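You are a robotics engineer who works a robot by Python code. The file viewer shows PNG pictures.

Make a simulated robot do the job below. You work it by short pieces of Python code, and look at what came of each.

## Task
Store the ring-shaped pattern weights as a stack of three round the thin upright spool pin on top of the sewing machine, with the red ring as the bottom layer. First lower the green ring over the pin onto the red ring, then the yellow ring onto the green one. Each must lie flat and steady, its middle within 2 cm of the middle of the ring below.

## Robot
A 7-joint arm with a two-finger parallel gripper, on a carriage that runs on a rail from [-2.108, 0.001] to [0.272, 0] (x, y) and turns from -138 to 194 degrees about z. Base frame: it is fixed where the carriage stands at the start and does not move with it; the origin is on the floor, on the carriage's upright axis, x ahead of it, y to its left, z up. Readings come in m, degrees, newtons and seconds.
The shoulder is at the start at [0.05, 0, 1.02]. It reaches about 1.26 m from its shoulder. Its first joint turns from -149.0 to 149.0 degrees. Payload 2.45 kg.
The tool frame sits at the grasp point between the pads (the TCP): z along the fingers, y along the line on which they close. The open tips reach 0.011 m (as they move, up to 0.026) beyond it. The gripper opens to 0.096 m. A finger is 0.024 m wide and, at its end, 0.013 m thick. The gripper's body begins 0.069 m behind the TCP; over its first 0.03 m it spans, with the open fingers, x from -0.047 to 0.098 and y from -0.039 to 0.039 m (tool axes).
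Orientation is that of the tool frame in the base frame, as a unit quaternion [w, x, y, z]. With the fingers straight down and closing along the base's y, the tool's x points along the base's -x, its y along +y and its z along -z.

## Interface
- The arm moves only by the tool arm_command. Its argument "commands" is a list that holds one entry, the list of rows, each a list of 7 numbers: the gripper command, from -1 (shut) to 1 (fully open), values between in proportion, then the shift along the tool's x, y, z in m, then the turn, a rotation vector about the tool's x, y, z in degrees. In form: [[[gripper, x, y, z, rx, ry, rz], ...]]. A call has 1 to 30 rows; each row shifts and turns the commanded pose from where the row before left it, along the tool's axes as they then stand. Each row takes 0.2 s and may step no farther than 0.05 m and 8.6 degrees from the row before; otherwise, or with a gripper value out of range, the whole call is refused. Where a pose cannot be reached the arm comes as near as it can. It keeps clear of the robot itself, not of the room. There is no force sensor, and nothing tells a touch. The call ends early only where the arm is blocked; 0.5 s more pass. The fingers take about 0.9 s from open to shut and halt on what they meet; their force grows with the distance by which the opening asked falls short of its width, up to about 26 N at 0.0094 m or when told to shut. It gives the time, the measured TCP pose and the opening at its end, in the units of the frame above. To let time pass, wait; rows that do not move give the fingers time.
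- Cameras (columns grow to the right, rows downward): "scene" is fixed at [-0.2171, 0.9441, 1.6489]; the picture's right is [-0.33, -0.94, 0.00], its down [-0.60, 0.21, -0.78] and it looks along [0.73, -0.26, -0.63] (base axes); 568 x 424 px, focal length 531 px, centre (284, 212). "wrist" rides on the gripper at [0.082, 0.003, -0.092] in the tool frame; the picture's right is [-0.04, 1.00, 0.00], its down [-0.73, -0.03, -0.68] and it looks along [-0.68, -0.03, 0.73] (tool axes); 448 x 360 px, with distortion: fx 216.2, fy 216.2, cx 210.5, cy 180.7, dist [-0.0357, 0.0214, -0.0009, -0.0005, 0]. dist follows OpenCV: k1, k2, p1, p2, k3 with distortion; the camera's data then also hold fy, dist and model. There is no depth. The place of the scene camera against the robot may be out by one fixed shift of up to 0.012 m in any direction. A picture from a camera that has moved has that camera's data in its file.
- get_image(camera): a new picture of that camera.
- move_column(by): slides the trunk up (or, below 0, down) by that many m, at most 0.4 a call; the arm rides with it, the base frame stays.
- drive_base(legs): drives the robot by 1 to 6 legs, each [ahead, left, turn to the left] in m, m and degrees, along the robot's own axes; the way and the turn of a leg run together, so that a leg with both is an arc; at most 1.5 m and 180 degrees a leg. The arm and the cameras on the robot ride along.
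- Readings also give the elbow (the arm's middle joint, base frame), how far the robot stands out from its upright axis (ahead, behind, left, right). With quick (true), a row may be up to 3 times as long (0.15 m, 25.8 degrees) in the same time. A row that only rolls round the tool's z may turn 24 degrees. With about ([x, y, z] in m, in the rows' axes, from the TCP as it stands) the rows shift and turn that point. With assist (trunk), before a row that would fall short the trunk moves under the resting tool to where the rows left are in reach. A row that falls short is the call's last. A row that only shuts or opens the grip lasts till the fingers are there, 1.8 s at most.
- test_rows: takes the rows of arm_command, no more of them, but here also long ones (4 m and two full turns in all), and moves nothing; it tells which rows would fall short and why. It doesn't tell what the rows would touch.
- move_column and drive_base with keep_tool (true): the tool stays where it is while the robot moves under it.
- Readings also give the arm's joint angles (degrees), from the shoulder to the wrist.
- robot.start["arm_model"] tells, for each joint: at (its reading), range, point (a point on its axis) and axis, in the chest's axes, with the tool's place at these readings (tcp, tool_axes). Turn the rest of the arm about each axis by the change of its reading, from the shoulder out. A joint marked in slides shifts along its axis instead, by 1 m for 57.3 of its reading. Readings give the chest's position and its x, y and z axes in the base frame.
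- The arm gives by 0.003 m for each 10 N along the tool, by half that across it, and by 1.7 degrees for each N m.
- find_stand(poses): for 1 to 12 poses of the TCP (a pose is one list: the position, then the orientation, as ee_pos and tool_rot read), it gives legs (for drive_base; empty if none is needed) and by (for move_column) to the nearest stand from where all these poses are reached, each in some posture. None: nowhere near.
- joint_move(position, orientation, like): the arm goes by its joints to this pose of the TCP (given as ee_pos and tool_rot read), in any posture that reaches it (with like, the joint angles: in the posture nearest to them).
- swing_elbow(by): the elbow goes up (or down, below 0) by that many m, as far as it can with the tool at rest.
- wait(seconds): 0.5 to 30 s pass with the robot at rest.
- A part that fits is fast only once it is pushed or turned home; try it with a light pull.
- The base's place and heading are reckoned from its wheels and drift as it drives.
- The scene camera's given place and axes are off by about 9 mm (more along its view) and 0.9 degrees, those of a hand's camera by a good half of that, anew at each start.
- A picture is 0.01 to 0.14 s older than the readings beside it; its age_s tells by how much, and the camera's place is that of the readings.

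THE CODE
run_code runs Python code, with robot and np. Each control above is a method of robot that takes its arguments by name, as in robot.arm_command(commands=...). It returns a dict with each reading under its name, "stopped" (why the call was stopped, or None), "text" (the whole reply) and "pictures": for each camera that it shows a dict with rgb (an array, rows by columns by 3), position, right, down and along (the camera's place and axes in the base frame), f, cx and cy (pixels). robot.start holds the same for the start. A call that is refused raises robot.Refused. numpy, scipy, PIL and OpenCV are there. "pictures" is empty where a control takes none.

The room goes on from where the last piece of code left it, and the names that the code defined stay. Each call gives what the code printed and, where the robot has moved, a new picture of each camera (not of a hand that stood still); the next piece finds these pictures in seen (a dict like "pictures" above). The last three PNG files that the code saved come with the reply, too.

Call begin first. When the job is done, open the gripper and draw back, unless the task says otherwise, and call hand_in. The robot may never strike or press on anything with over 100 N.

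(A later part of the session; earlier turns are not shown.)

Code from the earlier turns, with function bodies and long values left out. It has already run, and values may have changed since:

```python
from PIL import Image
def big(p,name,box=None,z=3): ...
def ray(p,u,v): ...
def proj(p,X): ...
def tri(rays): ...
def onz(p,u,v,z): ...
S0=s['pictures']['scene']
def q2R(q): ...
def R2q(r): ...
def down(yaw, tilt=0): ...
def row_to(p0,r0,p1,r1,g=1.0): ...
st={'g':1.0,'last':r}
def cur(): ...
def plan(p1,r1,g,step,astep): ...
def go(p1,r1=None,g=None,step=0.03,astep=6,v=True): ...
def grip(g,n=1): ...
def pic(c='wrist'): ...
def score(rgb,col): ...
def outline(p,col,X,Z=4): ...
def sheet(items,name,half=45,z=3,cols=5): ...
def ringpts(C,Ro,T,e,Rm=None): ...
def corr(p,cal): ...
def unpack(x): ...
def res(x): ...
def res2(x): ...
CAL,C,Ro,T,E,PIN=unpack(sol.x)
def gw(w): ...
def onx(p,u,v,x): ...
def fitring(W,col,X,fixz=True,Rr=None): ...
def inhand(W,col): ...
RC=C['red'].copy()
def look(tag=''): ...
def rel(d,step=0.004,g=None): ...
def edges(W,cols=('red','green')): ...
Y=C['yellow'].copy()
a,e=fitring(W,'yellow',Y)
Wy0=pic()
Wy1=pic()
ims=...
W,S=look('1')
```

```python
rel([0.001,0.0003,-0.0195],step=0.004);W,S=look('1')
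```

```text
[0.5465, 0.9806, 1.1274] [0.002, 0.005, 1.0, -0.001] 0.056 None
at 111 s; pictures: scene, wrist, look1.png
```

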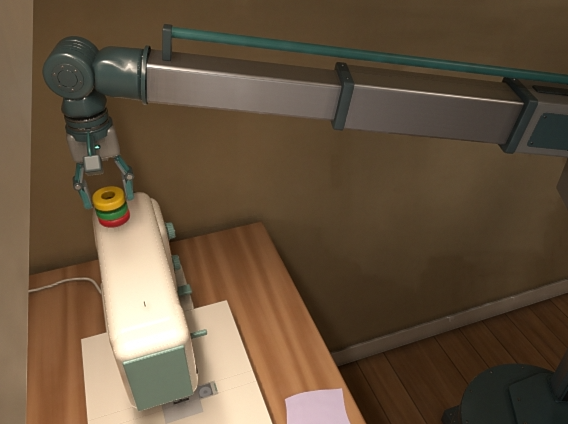

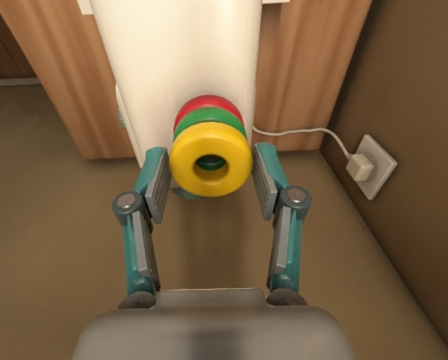

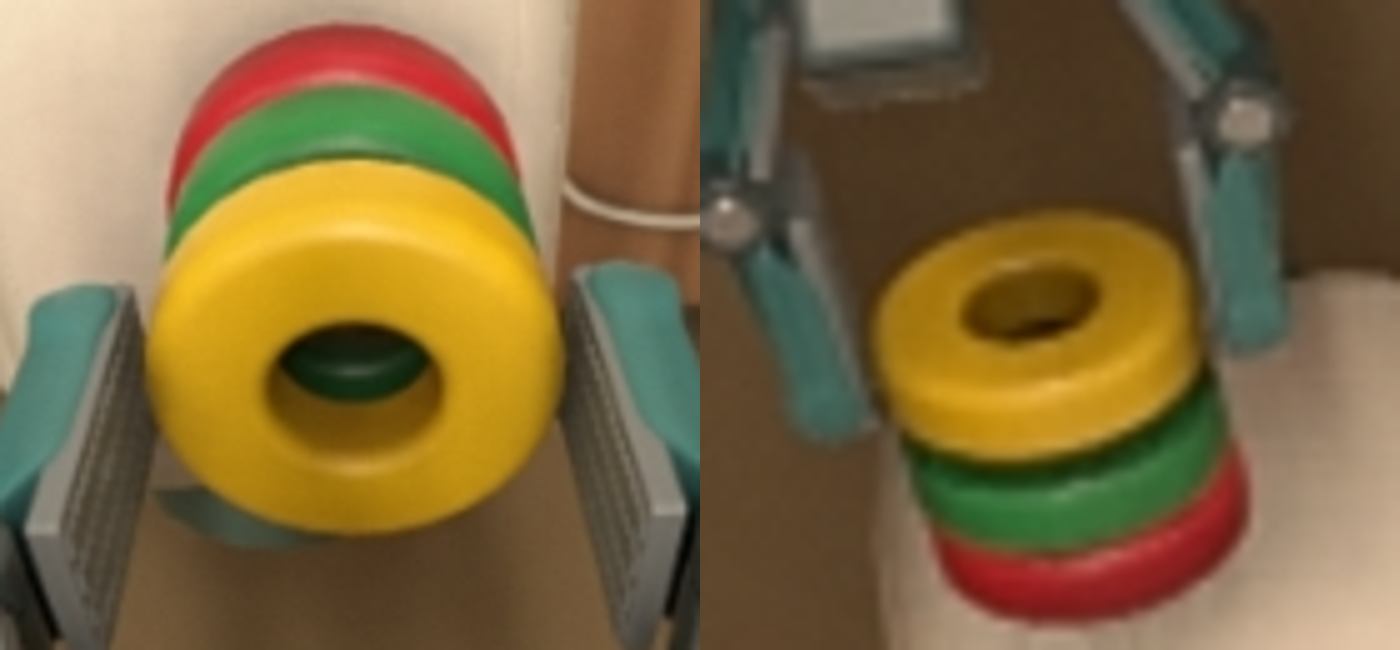

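```python
def redge(W):
    sc=score(W['rgb'],'red')[80:200,205:216].mean(1);i=np.argmax(sc>0.05);return round(float(80+i-1+(0.05-sc[i-1])/(sc[i]-sc[i-1])),2)
prev=redge(W);print(prev)
rel([0,-0.0005,-0.002],step=0.001);W,S=look('1');prev=redge(W);print(prev)
for k in range(5):
    rel([0,0,-0.0015],step=0.001);W,S=look('2');e=redge(W);print(e)
    if e-prev<0.25: break
    prev=e
```

```text
95.61
[0.5459, 0.9804, 1.1271] [0.002, 0.005, 1.0, -0.001] 0.056 None
96.68
[0.5453, 0.9801, 1.1244] [0.002, 0.005, 1.0, -0.001] 0.056 None
97.77
[0.5476, 0.9824, 1.1229] [0.002, 0.005, 1.0, -0.001] 0.056 None
98.72
[0.5466, 0.9792, 1.1223] [0.002, 0.005, 1.0, -0.001] 0.056 None
99.45
[0.5465, 0.979, 1.1212] [0.002, 0.005, 1.0, -0.001] 0.056 None
100.15
[0.5465, 0.979, 1.1212] [0.001, 0.005, 1.0, 0.0] 0.056 None
100.25
at 115 s; pictures: scene, wrist, look1.png, look2.png
```

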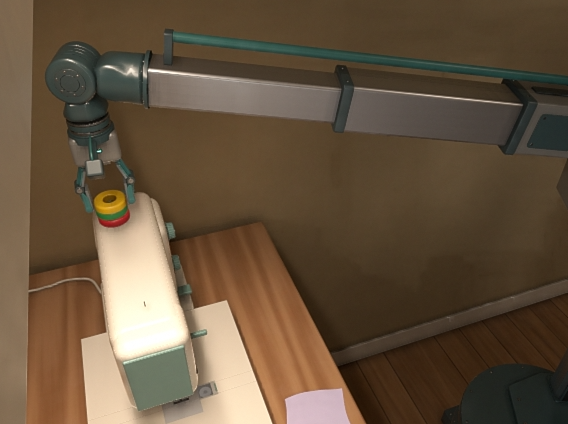

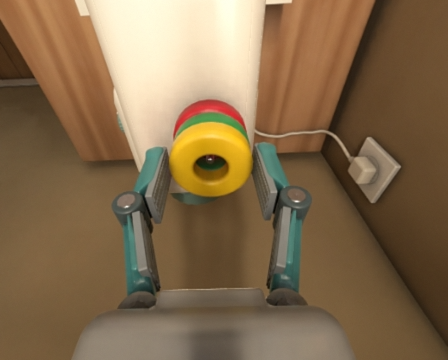

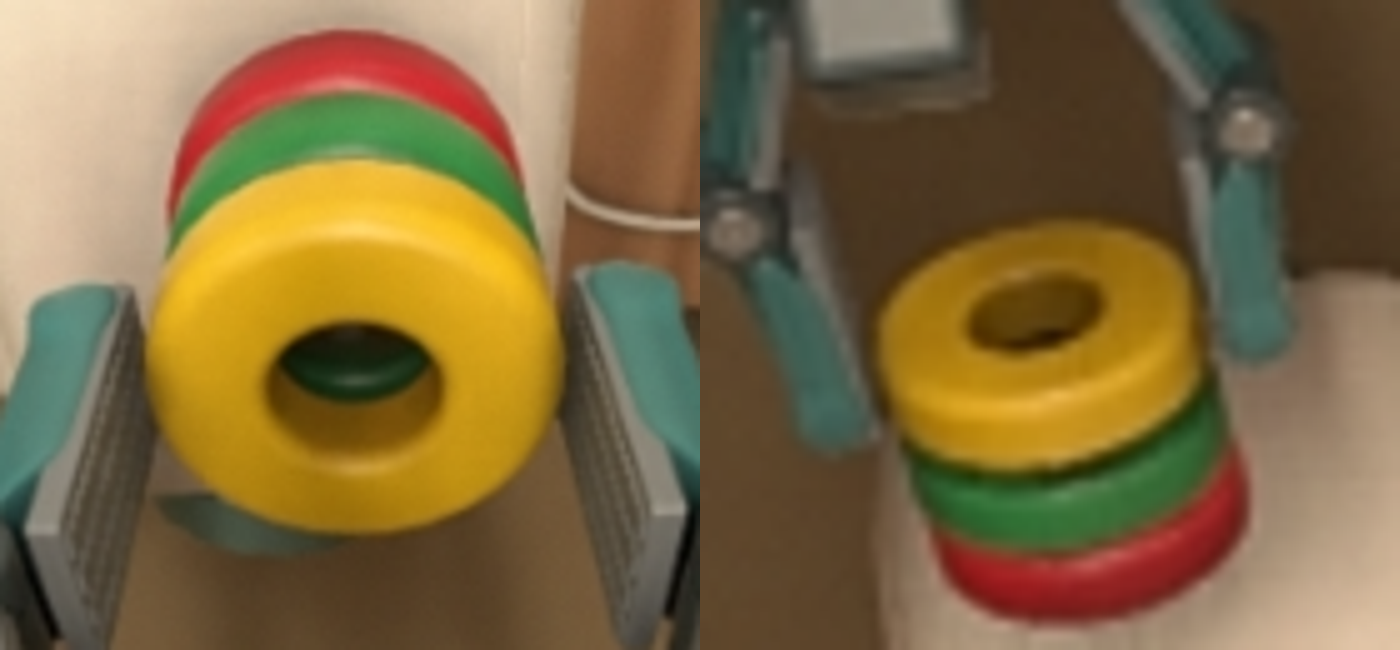

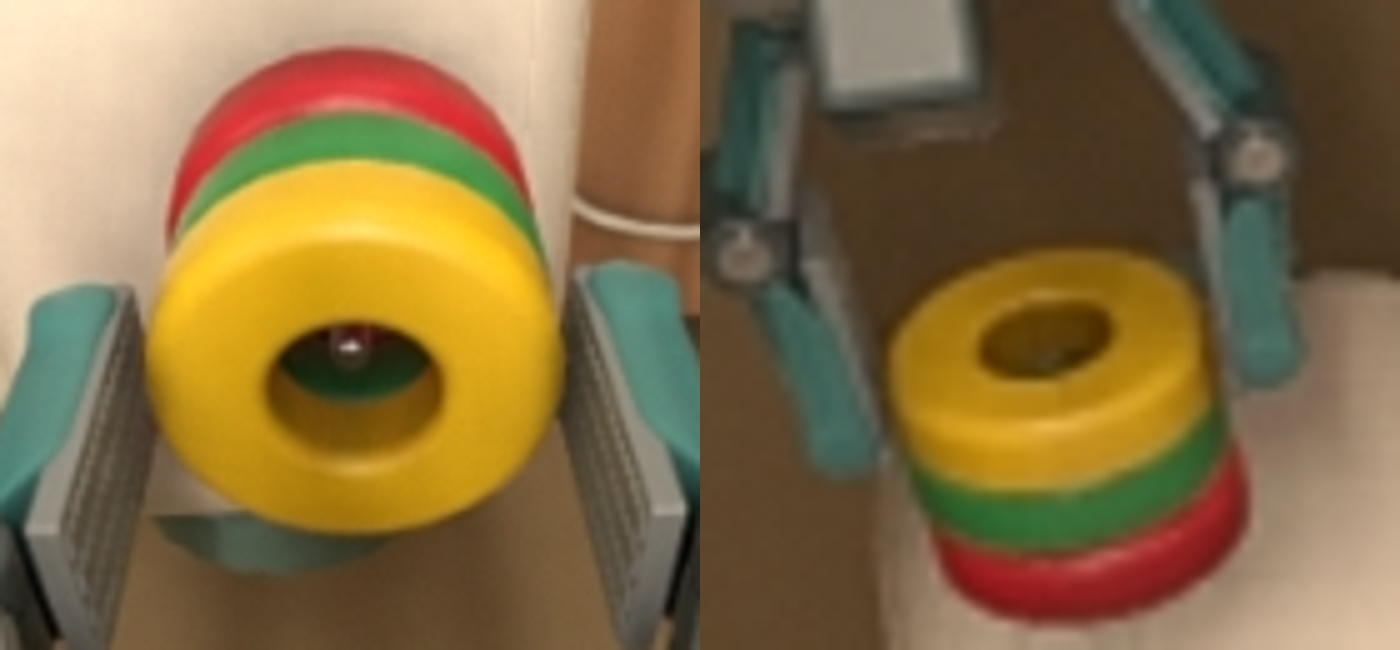

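```python
rel([0,0,0.001],step=0.001)
grip(gw(0.060));grip(gw(0.078))
rel([0,0,0.07],step=0.01)
grip(1.0)
go([0.52,0.98,1.20],down(0))
Wa=pic()
go([0.53,0.89,1.17],down(80))
Wb=pic()
ims=[]
for Wx in (Wa,Wb):
    c=proj(corr(Wx,CAL),RC+[0,0,0.018])[0].astype(int)
    ims.append(np.array(Image.fromarray(np.asarray(Wx['rgb'])).crop((c[0]-50,c[1]-50,c[0]+50,c[1]+50)).resize((700,700),Image.BICUBIC)))
Image.fromarray(np.hstack(ims)).save('a.png')
# yellow only (exclude green)
_score=score
def score(rgb,col):
    s_=_score(rgb,col)
    if col=='yellow':
        f=np.asarray(rgb).astype(float)+2;s_=np.minimum(s_,(f[...,0]-f[...,1])/f.sum(-1)-0.0)
    return s_
for Wx in (Wa,Wb): print(fitring(Wx,'yellow',RC+[0,0,0.030]),fitring(Wx,'yellow',RC+[0,0,0.030],False))
print('red',RC)
```

```text
[0.5465, 0.979, 1.1212] [0.001, 0.005, 1.0, 0.0] 0.056 None
width 0.0599 [0.5486, 0.9793, 1.1198] None
width 0.0776 [0.5486, 0.9793, 1.1198] None
[0.5463, 0.9805, 1.1901] [0.001, 0.005, 1.0, 0.0] 0.0776 None
width 0.0955 [0.5463, 0.9807, 1.1902] None
at [0.5189 0.9769 1.1985] err [-0.0011 -0.0031 -0.0015] ang [ 0.1146 -0.2292 -0.1146] w 0.0955 j [-11.5, 102.9, 15.1, 15.1, -0.2, -103.0, 75.8]
at [0.5307 0.8931 1.1713] err [0.0007 0.0031 0.0013] ang [-0.2038 -0.4702 -0.1834] w 0.0955 j [-9.3, 102.4, 12.7, 12.7, 0.2, -101.9, -6.6]
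(array([0.5445, 0.9819, 1.1041]), 0.61) (array([0.5489, 0.9817, 1.0955]), 0.37)
(array([0.5449, 0.9794, 1.1041]), 0.36) (array([0.5447, 0.9785, 1.1049]), 0.37)
red [0.5434 0.9812 1.0741]
at 123 s; pictures: scene, wrist, a.png
```

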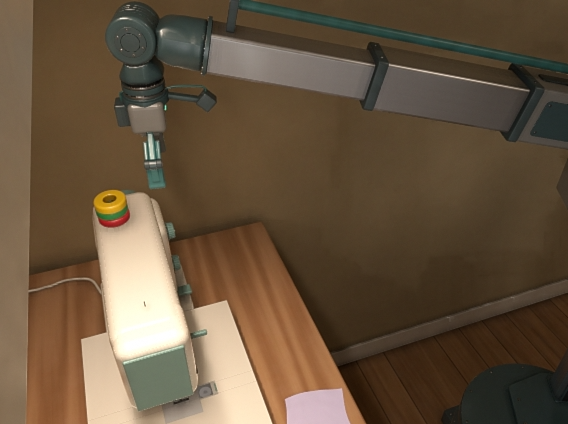

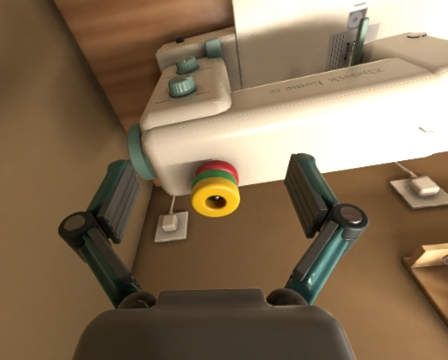

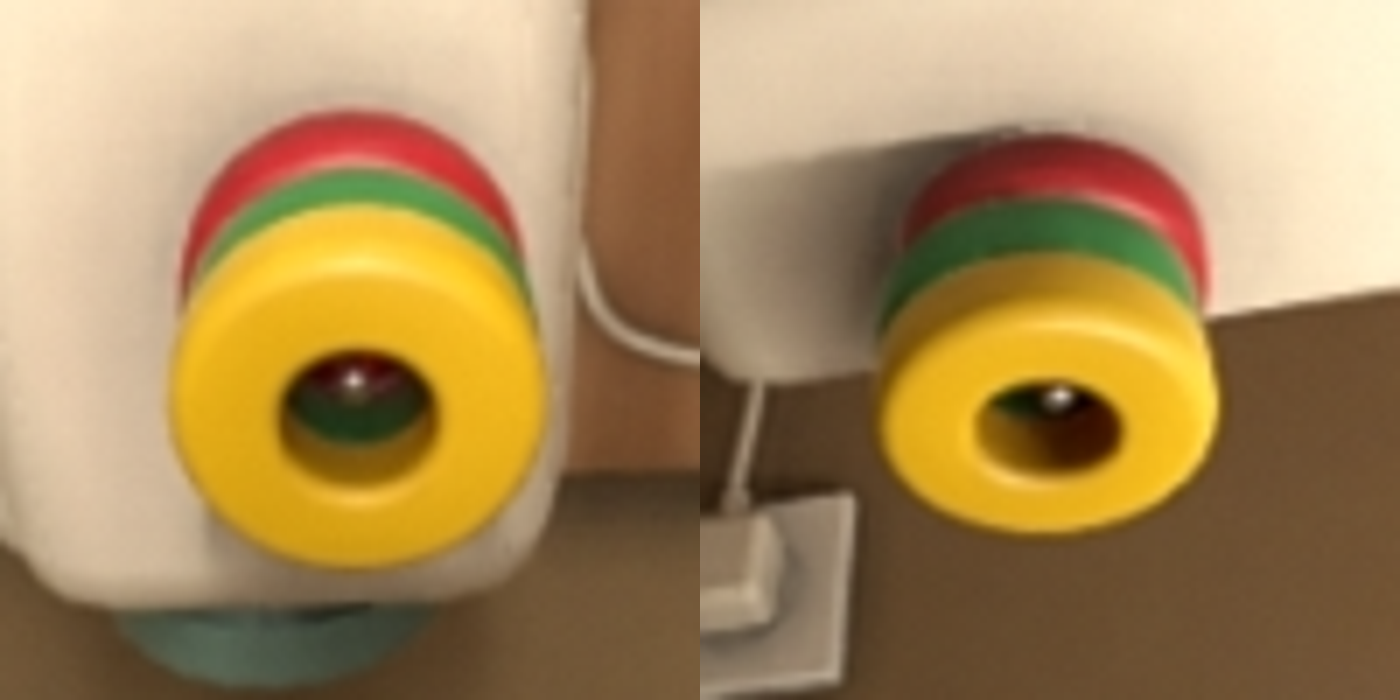

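```python
Sa=pic('scene')
go([0.47,0.68,1.22],down(70))
r=robot.wait(seconds=4);st['last']=r
Sb=pic('scene')
ims=[np.array(Image.fromarray(np.asarray(x['rgb'])).crop((20,175,360,424)).resize((680,498),Image.BICUBIC)) for x in (S0,Sb)]
z=[np.array(Image.fromarray(np.asarray(x['rgb'])).crop((78,182,146,232)).resize((680,500),Image.BICUBIC)) for x in (Sa,Sb)]
Image.fromarray(np.vstack([np.hstack(ims),np.hstack(z)])).save('a.png')
print(r['width'],r['ee_pos'])
```

```text
at [0.4699 0.6783 1.2213] err [-0.0001 -0.0017  0.0013] ang [ 0.122   0.2253 -0.0497] w 0.0955 j [-9.2, 110.2, 7.0, 7.0, -0.1, -110.3, 3.5]
0.0955 [0.4698, 0.6784, 1.2213]
at 130 s; pictures: scene, wrist, a.png
```

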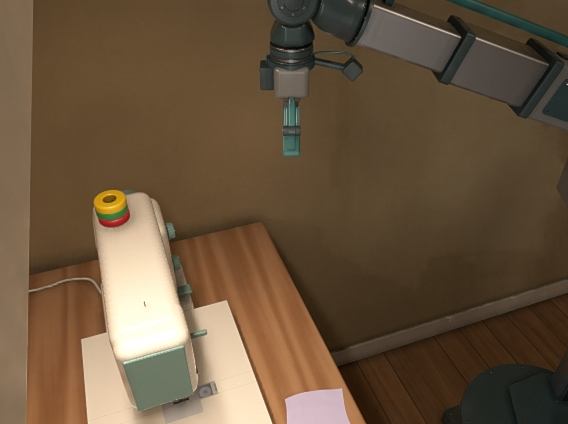

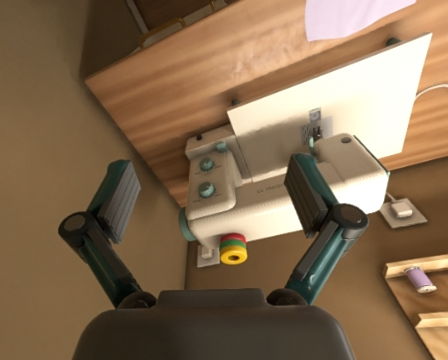

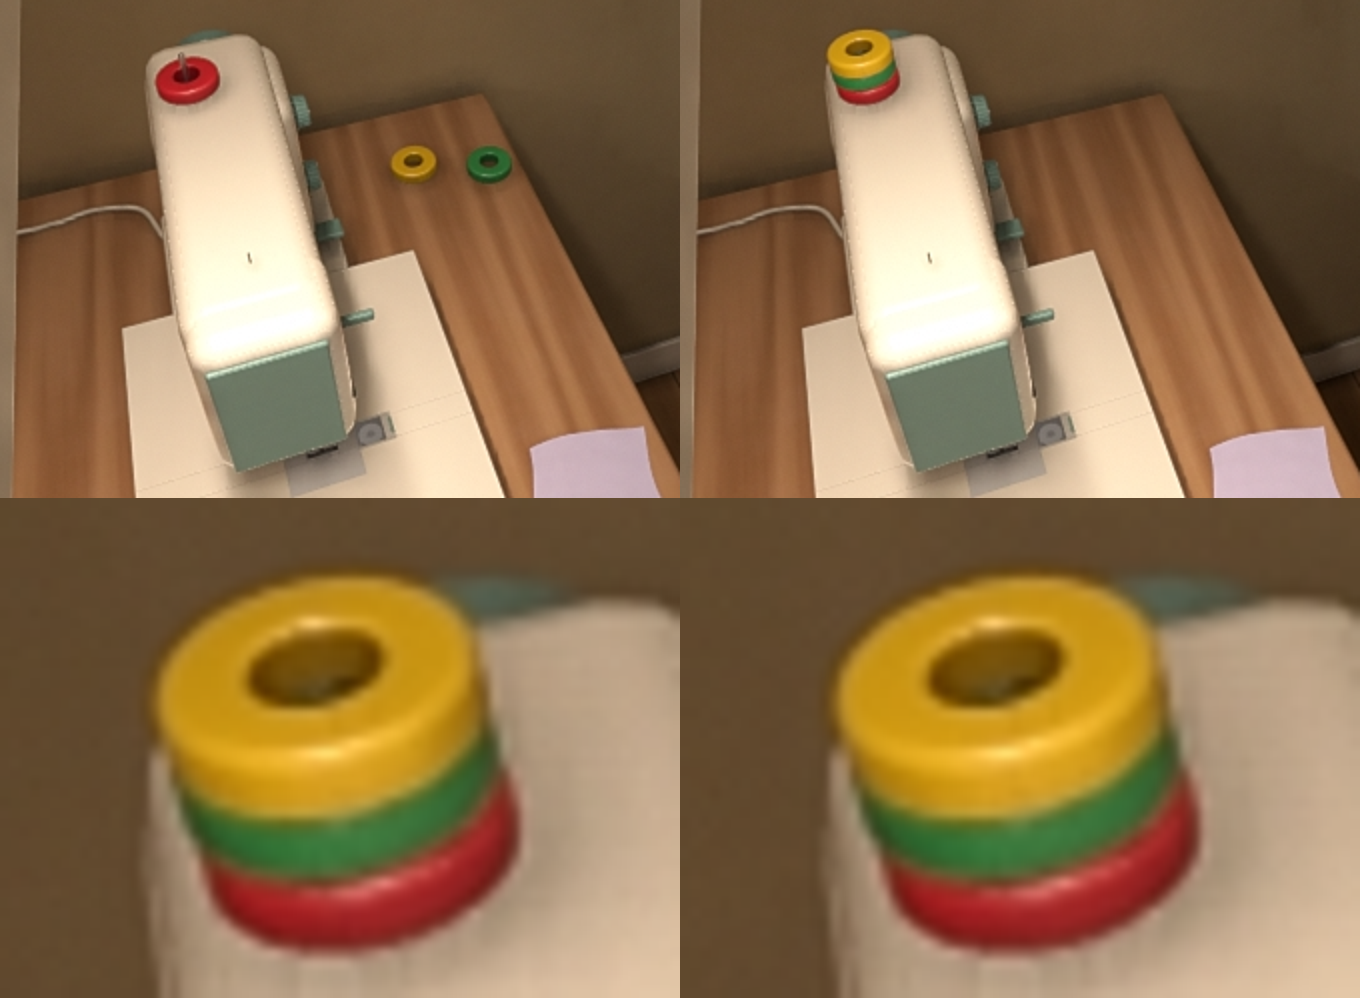

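Request:
hand_in()

```text
Handed in.
```

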